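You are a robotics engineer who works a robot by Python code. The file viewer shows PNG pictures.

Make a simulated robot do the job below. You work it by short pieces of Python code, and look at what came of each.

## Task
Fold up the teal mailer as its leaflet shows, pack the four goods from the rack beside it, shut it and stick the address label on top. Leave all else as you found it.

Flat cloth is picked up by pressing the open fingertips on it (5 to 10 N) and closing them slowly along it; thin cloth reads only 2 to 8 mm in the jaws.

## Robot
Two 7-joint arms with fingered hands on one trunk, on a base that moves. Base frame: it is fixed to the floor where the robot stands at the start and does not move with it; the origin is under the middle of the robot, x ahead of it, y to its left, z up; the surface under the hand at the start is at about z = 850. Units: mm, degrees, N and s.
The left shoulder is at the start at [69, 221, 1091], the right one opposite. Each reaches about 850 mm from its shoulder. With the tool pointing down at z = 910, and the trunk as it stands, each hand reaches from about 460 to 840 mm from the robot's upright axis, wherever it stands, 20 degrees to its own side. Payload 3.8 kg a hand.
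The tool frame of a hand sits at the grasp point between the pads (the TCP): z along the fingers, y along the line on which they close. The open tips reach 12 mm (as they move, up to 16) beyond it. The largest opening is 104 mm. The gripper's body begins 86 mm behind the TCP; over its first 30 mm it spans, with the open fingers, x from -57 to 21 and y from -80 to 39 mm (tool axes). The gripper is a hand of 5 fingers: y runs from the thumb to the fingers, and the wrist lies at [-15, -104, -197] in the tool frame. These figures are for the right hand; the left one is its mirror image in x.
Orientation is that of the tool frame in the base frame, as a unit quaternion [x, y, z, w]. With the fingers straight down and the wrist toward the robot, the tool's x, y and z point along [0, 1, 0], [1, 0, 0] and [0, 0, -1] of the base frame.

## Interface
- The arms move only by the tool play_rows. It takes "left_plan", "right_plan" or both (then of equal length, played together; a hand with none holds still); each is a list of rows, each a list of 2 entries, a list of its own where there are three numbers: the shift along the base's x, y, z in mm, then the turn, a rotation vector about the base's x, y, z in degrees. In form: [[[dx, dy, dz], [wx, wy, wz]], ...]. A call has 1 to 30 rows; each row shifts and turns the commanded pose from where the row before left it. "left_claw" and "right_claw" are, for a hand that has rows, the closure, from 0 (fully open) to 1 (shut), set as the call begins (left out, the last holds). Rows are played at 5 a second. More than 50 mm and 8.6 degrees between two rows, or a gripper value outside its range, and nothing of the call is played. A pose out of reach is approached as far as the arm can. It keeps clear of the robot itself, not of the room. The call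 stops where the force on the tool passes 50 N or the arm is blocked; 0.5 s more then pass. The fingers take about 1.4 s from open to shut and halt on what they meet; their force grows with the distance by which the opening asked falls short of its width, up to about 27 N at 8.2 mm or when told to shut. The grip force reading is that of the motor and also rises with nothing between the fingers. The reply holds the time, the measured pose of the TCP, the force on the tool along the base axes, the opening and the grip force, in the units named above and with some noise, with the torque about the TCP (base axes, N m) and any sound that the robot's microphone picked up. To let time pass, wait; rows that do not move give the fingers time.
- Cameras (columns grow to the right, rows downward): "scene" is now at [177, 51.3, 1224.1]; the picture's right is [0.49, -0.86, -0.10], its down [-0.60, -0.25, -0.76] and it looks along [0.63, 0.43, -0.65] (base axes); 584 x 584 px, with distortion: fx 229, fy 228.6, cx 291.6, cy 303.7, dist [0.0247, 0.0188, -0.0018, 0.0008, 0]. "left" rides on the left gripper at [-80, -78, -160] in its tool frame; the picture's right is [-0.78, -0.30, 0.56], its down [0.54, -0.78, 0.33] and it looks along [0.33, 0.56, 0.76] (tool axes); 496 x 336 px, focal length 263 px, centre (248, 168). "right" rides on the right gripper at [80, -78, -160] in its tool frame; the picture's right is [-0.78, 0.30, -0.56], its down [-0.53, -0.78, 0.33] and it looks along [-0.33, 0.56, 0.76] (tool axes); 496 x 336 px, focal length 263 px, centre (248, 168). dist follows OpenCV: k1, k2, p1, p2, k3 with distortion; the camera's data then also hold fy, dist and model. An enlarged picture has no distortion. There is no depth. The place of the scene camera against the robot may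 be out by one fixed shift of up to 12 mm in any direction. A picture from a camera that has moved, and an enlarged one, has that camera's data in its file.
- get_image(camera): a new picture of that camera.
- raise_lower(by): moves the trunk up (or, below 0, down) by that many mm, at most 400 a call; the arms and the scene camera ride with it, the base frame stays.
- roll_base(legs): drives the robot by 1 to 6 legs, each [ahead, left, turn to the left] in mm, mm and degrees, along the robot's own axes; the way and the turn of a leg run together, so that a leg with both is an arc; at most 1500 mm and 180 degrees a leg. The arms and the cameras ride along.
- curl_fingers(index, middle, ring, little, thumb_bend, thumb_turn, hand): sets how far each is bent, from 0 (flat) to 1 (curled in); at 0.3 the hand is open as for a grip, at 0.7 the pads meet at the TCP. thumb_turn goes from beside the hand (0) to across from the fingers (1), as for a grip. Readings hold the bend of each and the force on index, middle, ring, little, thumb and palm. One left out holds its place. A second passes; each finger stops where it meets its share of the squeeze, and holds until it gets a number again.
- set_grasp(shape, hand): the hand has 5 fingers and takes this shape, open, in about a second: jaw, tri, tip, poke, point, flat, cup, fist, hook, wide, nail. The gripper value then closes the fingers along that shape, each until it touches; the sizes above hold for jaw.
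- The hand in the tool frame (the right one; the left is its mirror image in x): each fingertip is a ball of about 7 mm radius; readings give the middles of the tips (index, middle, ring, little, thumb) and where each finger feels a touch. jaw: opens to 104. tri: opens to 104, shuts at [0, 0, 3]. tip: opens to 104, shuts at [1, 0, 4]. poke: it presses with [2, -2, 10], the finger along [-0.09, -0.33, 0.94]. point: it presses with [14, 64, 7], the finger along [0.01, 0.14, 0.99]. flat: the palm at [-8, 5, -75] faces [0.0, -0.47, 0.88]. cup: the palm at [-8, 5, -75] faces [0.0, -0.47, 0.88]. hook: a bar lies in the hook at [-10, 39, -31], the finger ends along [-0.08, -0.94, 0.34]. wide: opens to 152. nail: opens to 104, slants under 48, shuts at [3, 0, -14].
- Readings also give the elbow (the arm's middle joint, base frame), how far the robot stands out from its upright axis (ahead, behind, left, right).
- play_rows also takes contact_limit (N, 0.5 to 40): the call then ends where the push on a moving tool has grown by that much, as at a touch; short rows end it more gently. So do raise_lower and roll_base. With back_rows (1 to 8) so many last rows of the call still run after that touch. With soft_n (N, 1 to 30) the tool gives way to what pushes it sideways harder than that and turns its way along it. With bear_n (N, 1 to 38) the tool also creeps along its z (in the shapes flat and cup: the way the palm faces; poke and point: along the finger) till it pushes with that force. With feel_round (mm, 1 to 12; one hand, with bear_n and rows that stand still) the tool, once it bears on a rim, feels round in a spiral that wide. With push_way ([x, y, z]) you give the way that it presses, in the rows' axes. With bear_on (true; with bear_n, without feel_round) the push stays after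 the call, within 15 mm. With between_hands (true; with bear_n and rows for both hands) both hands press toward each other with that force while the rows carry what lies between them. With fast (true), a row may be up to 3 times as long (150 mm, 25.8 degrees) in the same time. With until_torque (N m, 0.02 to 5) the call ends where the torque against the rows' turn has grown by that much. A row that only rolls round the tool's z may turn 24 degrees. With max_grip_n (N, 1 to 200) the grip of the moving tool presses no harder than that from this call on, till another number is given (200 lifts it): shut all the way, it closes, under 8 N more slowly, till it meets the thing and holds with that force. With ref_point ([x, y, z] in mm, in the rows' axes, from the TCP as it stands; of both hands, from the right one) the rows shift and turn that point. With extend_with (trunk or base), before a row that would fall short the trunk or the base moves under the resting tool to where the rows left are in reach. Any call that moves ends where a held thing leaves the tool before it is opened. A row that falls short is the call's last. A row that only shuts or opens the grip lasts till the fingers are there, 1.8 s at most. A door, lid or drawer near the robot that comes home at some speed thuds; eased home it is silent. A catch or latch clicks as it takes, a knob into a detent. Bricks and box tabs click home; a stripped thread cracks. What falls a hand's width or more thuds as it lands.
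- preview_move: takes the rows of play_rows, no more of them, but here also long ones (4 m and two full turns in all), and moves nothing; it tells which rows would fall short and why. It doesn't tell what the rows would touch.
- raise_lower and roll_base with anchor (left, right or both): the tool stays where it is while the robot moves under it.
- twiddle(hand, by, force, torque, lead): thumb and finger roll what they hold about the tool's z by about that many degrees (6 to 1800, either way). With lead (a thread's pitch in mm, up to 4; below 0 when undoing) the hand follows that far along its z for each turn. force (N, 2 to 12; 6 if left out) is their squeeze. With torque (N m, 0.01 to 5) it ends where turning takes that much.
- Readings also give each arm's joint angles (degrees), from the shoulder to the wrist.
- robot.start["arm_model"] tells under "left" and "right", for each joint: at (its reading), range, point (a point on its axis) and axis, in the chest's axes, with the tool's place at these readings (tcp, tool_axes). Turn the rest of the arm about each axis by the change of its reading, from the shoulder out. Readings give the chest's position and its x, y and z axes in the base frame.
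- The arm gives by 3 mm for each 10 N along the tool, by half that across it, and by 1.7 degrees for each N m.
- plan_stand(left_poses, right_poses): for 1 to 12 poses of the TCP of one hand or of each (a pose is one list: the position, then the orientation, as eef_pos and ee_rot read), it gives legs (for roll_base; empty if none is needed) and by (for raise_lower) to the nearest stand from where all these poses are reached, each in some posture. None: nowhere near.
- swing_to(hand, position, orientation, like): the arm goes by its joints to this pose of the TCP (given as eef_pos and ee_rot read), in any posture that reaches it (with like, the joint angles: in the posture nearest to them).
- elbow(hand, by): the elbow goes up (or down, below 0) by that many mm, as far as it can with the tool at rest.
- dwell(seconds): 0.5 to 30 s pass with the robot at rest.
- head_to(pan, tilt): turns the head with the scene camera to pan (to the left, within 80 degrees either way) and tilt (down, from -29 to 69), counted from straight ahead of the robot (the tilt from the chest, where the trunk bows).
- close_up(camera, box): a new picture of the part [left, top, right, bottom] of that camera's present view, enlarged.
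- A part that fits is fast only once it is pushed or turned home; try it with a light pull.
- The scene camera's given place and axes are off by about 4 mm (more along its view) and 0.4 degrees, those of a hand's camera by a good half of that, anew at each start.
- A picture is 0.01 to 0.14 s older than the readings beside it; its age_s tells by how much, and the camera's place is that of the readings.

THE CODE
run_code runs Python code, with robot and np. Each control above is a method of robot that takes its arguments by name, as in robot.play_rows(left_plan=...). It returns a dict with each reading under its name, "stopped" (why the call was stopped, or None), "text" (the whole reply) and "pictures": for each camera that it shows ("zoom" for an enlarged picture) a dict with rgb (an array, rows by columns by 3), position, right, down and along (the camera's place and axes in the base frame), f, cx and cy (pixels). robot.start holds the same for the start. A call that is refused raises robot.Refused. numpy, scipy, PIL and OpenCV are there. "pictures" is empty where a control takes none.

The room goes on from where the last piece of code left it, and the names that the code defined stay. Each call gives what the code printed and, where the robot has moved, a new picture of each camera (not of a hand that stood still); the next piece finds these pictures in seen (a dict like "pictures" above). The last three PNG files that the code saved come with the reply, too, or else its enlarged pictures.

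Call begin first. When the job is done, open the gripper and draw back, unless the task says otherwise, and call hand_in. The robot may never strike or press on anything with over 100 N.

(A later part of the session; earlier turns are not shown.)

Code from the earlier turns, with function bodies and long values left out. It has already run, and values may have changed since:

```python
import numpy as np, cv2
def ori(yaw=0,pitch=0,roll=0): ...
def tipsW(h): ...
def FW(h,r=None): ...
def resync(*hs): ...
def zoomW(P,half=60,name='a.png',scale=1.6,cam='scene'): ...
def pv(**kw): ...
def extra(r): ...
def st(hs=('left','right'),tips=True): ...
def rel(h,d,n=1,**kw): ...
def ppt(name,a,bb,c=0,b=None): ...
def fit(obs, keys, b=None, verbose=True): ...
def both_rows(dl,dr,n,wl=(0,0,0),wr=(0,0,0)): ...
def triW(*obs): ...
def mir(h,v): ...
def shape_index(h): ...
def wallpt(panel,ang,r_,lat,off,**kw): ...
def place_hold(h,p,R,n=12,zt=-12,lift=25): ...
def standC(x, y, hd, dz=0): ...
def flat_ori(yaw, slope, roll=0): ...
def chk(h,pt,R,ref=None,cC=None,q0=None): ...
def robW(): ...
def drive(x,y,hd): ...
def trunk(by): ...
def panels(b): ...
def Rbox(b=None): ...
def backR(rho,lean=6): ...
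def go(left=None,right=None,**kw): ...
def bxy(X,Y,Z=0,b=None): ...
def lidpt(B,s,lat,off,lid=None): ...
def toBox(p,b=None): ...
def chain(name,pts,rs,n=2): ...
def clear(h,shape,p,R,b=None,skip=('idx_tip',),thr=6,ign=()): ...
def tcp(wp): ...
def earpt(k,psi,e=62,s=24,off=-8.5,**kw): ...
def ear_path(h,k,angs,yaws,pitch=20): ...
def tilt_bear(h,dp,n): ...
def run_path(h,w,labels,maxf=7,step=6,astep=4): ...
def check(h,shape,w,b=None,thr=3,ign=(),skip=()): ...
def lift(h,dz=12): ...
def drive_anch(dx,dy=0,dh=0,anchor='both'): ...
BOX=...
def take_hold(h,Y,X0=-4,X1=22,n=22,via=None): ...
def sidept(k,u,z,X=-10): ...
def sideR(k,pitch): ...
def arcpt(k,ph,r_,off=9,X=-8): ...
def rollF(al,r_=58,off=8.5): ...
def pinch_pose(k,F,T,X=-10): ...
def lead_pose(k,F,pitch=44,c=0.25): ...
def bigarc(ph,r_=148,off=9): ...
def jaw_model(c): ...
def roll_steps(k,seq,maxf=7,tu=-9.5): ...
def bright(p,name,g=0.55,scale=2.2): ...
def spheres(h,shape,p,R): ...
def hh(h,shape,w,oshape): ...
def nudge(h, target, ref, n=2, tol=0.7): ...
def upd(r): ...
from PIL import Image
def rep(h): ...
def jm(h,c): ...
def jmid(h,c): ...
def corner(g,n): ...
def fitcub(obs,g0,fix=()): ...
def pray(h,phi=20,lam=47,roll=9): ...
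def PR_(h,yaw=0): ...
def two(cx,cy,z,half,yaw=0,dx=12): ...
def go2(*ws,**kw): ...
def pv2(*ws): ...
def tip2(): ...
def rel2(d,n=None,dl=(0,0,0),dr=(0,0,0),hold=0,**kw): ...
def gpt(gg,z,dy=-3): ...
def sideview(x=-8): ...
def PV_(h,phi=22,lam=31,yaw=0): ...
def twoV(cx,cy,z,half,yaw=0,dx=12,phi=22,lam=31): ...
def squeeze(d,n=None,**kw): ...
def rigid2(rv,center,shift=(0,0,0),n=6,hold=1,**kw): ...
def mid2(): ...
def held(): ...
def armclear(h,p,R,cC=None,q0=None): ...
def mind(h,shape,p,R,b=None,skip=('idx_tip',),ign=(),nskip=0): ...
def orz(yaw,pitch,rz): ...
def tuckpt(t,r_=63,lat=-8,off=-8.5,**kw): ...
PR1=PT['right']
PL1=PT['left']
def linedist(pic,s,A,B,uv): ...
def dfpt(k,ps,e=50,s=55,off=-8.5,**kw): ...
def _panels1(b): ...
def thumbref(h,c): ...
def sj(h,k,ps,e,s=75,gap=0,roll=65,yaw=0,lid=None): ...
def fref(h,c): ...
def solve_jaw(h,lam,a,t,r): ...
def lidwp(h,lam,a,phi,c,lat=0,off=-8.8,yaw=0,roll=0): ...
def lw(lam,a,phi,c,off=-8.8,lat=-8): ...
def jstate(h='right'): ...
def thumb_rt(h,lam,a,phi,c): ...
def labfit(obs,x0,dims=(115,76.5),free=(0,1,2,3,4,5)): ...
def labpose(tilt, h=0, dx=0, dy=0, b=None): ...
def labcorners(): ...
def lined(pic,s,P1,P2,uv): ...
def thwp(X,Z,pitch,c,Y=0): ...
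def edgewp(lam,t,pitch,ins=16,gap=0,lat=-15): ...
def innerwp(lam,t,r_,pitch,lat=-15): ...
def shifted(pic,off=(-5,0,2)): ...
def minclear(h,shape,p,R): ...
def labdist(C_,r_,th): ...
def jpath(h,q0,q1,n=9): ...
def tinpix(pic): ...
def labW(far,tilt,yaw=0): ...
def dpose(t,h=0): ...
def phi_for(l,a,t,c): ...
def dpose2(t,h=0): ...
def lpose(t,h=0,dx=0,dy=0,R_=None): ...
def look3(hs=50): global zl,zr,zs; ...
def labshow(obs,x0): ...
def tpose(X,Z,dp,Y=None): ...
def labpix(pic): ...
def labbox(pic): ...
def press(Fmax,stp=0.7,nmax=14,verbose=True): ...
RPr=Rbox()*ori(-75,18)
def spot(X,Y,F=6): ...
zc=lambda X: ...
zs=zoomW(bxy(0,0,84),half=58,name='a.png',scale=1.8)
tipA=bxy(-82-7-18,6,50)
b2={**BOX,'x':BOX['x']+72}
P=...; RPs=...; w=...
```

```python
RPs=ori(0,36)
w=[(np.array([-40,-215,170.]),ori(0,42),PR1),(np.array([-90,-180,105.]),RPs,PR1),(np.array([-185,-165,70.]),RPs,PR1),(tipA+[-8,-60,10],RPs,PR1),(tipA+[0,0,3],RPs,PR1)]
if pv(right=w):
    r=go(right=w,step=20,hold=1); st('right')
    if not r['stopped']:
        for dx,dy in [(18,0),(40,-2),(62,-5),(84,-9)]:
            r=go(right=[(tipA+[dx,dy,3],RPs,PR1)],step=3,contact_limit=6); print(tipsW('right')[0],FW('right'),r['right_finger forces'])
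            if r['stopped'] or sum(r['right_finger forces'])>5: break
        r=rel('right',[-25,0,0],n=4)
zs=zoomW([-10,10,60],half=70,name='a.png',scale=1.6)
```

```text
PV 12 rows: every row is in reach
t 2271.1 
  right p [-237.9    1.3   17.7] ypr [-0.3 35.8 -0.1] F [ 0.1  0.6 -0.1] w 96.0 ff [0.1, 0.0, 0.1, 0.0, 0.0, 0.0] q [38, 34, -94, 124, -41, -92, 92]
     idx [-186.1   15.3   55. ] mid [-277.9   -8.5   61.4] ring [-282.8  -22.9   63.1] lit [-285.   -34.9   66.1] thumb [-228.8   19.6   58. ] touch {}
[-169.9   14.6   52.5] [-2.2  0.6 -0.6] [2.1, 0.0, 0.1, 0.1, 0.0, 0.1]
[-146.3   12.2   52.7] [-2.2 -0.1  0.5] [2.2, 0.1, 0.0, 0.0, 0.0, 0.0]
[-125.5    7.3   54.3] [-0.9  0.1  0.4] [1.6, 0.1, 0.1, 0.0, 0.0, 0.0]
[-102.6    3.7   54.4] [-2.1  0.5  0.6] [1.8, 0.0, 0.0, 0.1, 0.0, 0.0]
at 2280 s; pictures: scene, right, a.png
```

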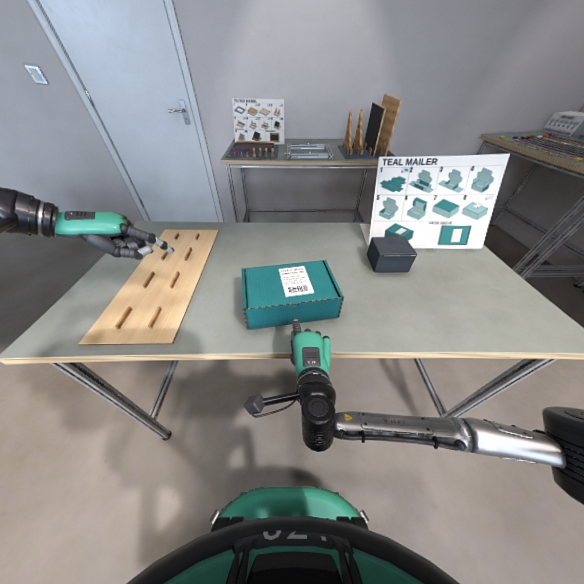

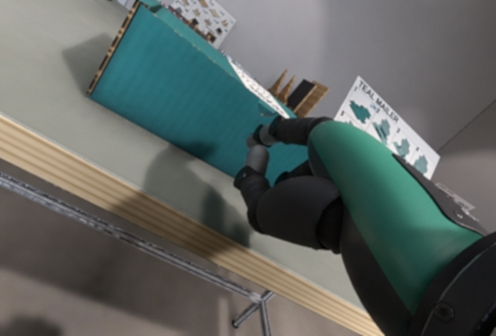

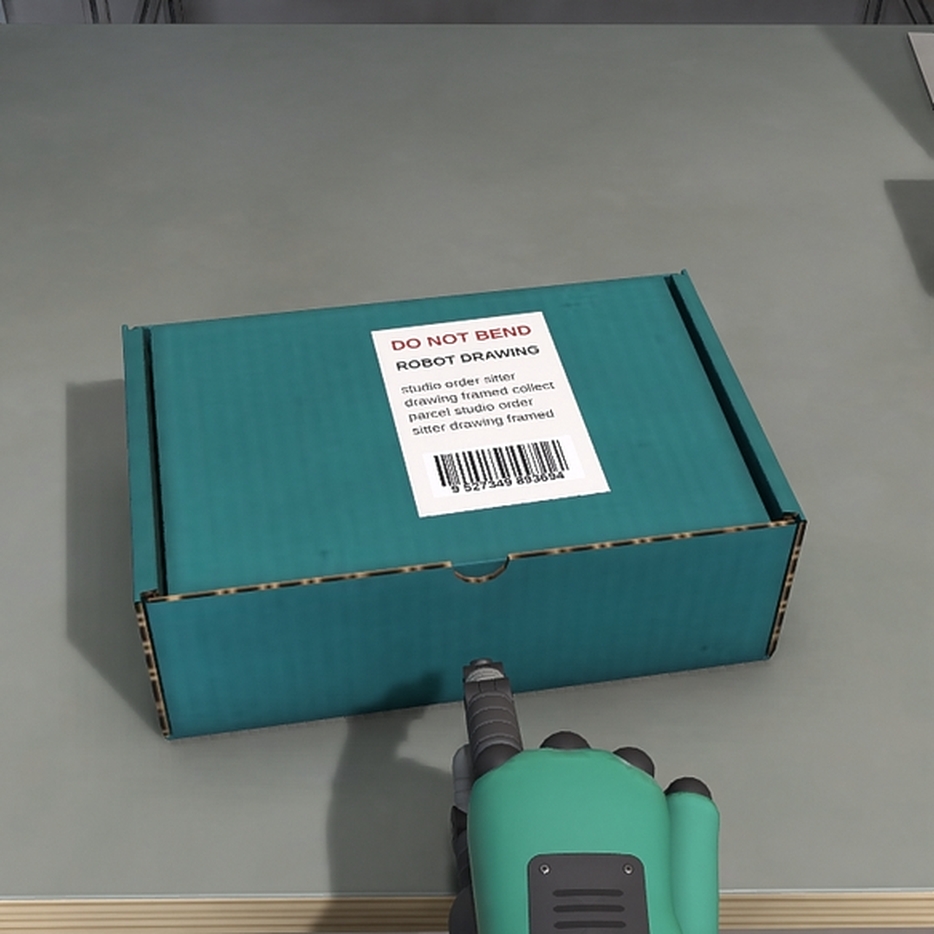

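```python
BOX.update(x=-10,y=18,th=10.5)
w=[(np.array([-140,-60,62.]),RPs,PR1),(np.array([-140,-190,85.]),RPs,PR1),(np.array([-70,-260,160.]),ori(0,42),PR1),(np.array([-40,-420,260.]),ori(0,45),PR1)]
check('right','point',w,thr=12,ign=('label',))
if pv(right=w): r=go(right=w,step=25)
wl=[(np.array([-40,400,260.]),ori(-55,20),PL1)]
if pv(left=wl): r=go(left=wl,step=25)
r=upd(robot.set_grasp(shape='jaw',hand='right')); r=upd(robot.set_grasp(shape='jaw',hand='left')); resync()
r=upd(robot.play_rows(left_plan=[[[0,0,0],[0,0,0]]]*3,right_plan=[[[0,0,0],[0,0,0]]]*3,left_claw=0.0,right_claw=0.0))
r=upd(robot.dwell(seconds=25)); extra(r); st(tips=False)
zs=zoomW([-10,15,60],half=55,name='a.png',scale=1.6)
pic=robot.get_image(camera='scene')['pictures']['scene']
Image.fromarray(pic['rgb']).resize((1168,1168),Image.LANCZOS).save('s.png')
s0=robot.start['pictures']['scene']; Image.fromarray(s0['rgb']).resize((1168,1168),Image.LANCZOS).save('s0.png')
```

```text
CHK 45 {}
PV 13 rows: every row is in reach
PV 3 rows: every row is in reach
t 2314.3 
  left p [-63.7 456.3 236.7] ypr [-55.2  20.2   0. ] F [-0.2  0.6 -0.3] w 96.7 ff [0.0, 0.0, 0.0, 0.1, 0.0, 0.1] q [66, 69, -46, 61, 125, -78, -68]
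  right p [ -82.8 -432.7  213.8] ypr [ 0.4 45.1 -0.3] F [1.  0.5 0.4] w 98.4 ff [0.0, 0.0, 0.1, 0.1, 0.0, 0.0] q [63, 101, -78, 114, -42, -18, 132]
at 2315 s; pictures: scene, right, left, a.png, s.png, s0.png
```

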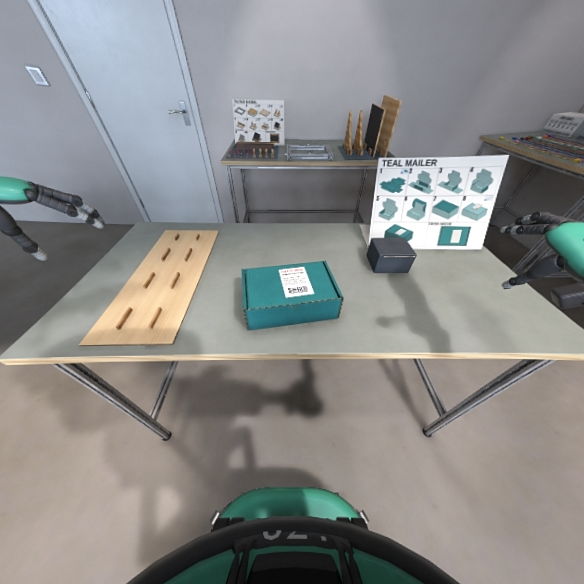

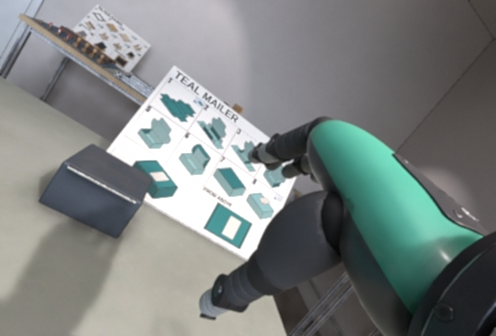

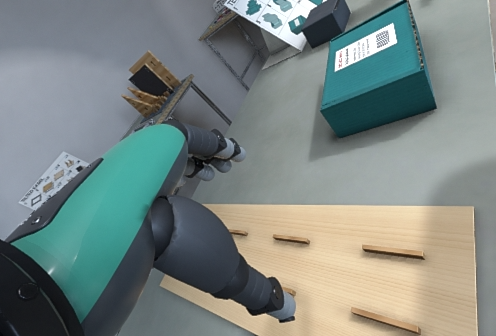

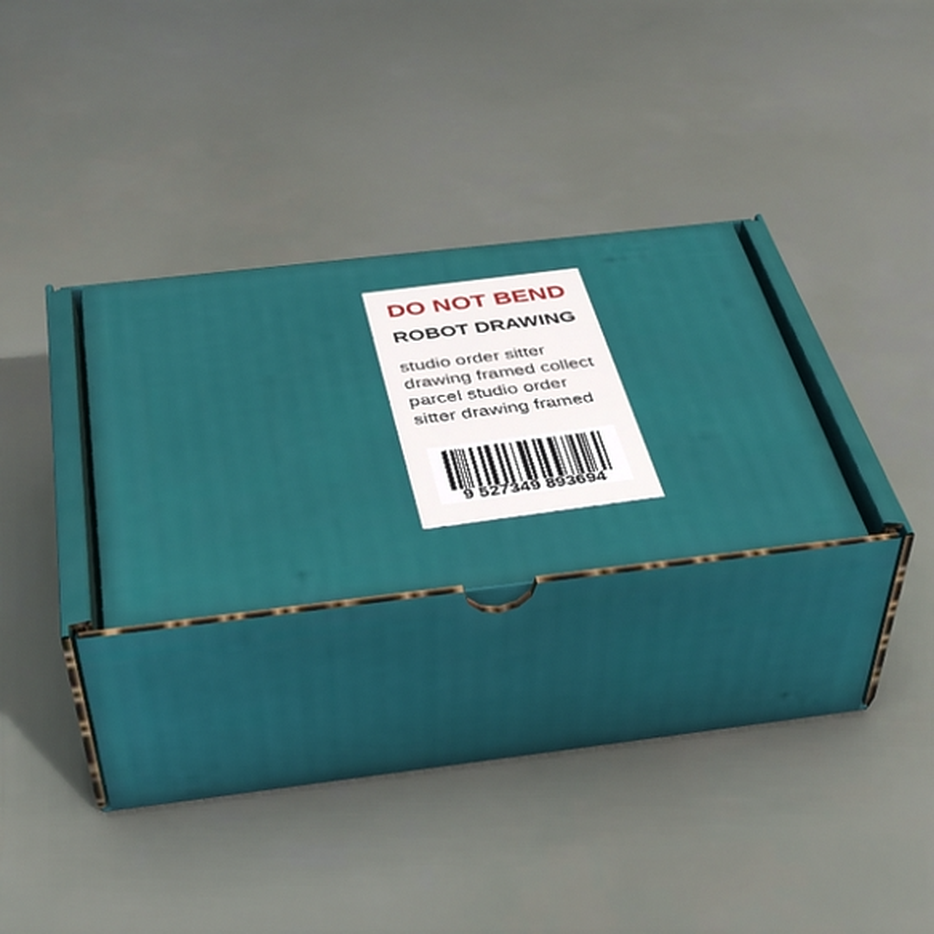

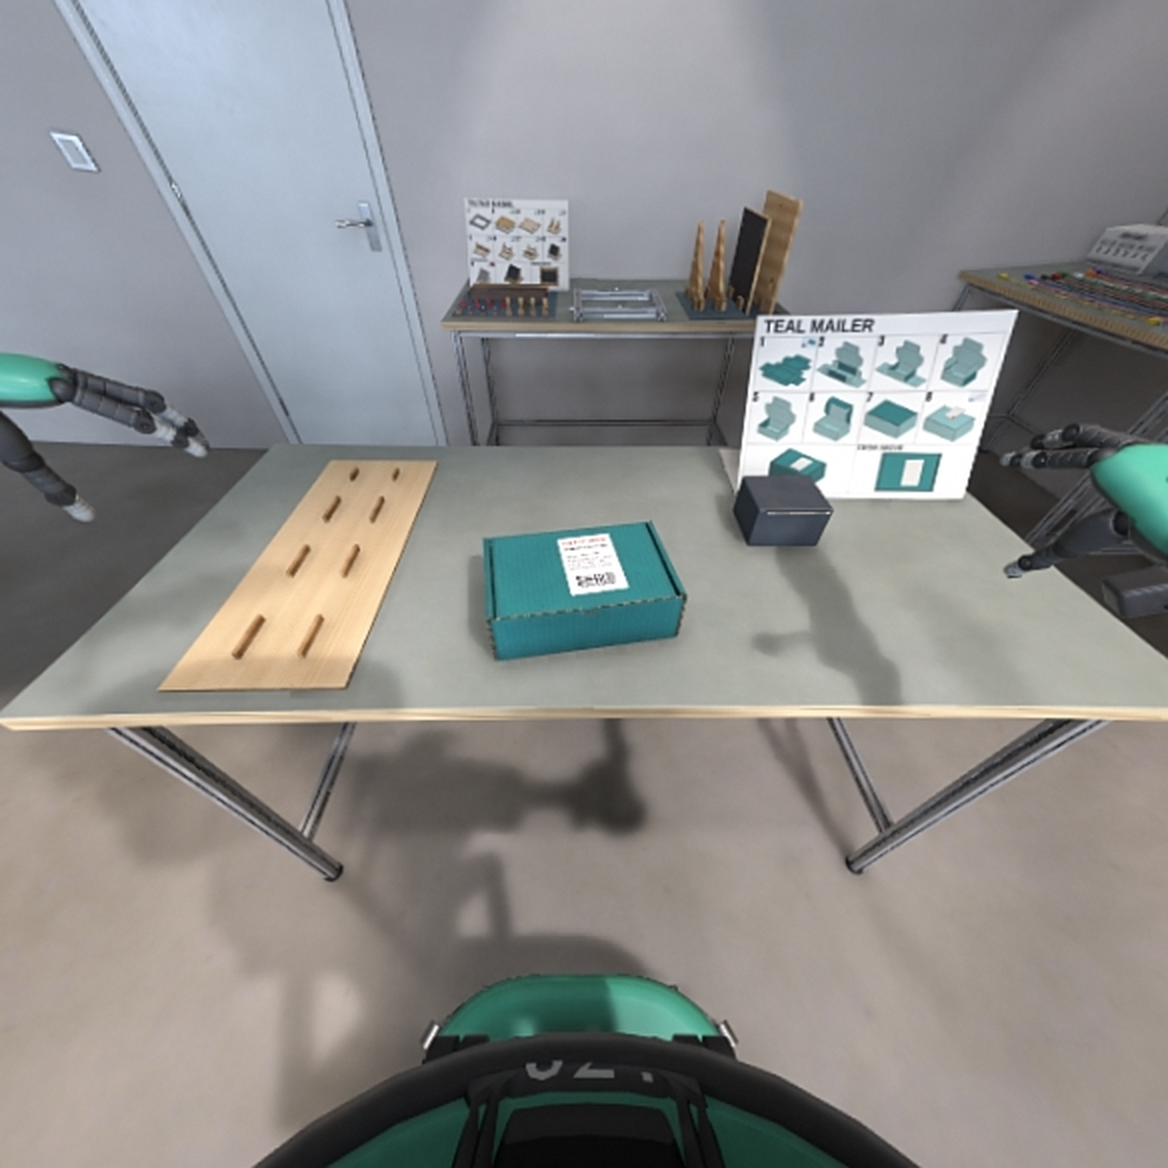

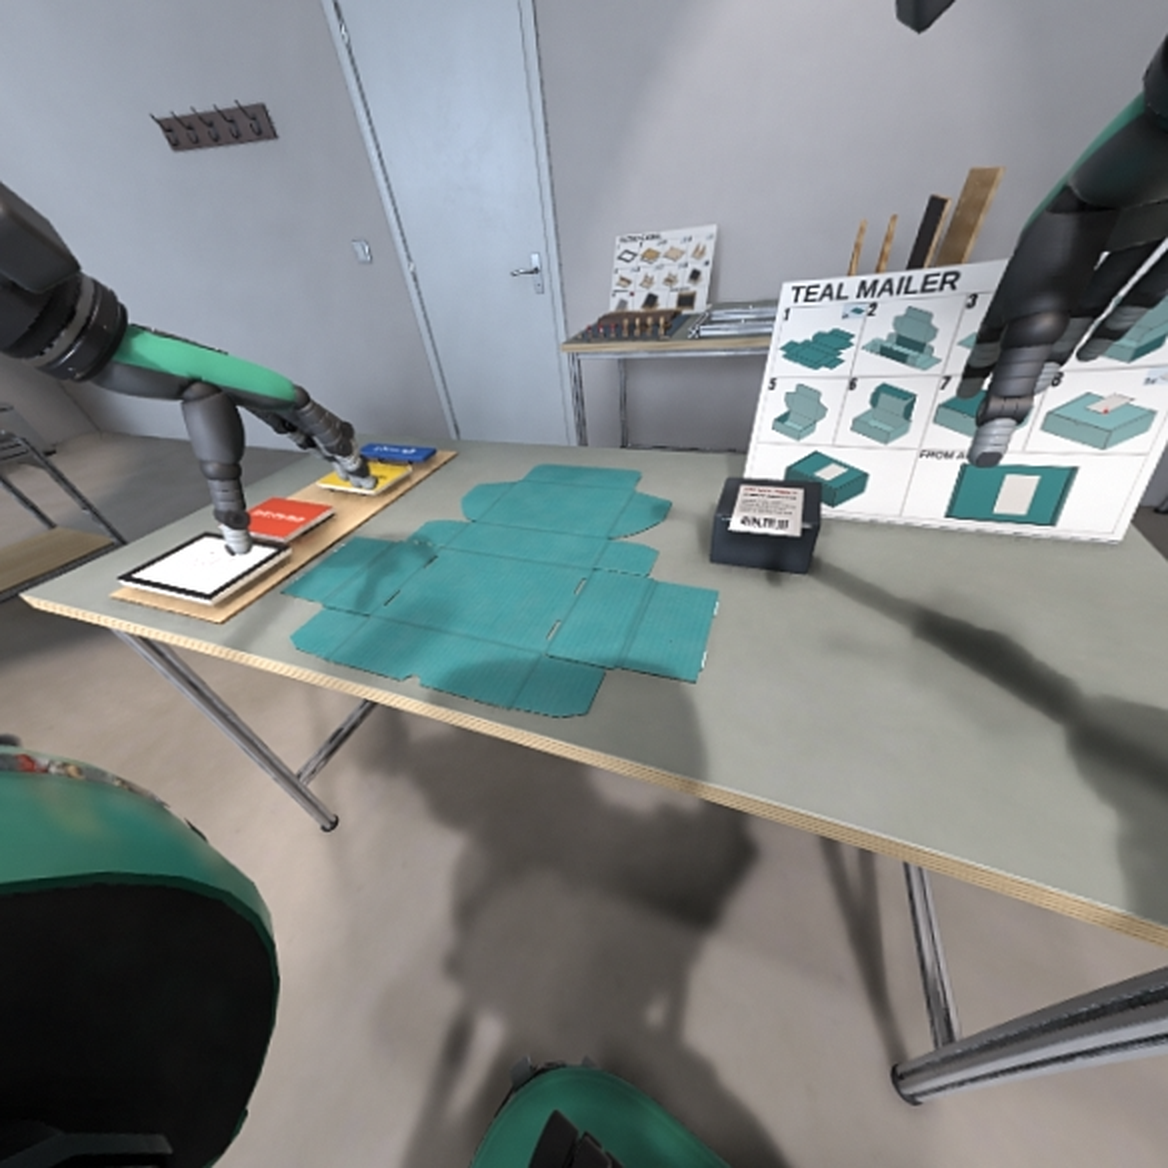

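Request:
hand_in()

```text
Handed in.
```

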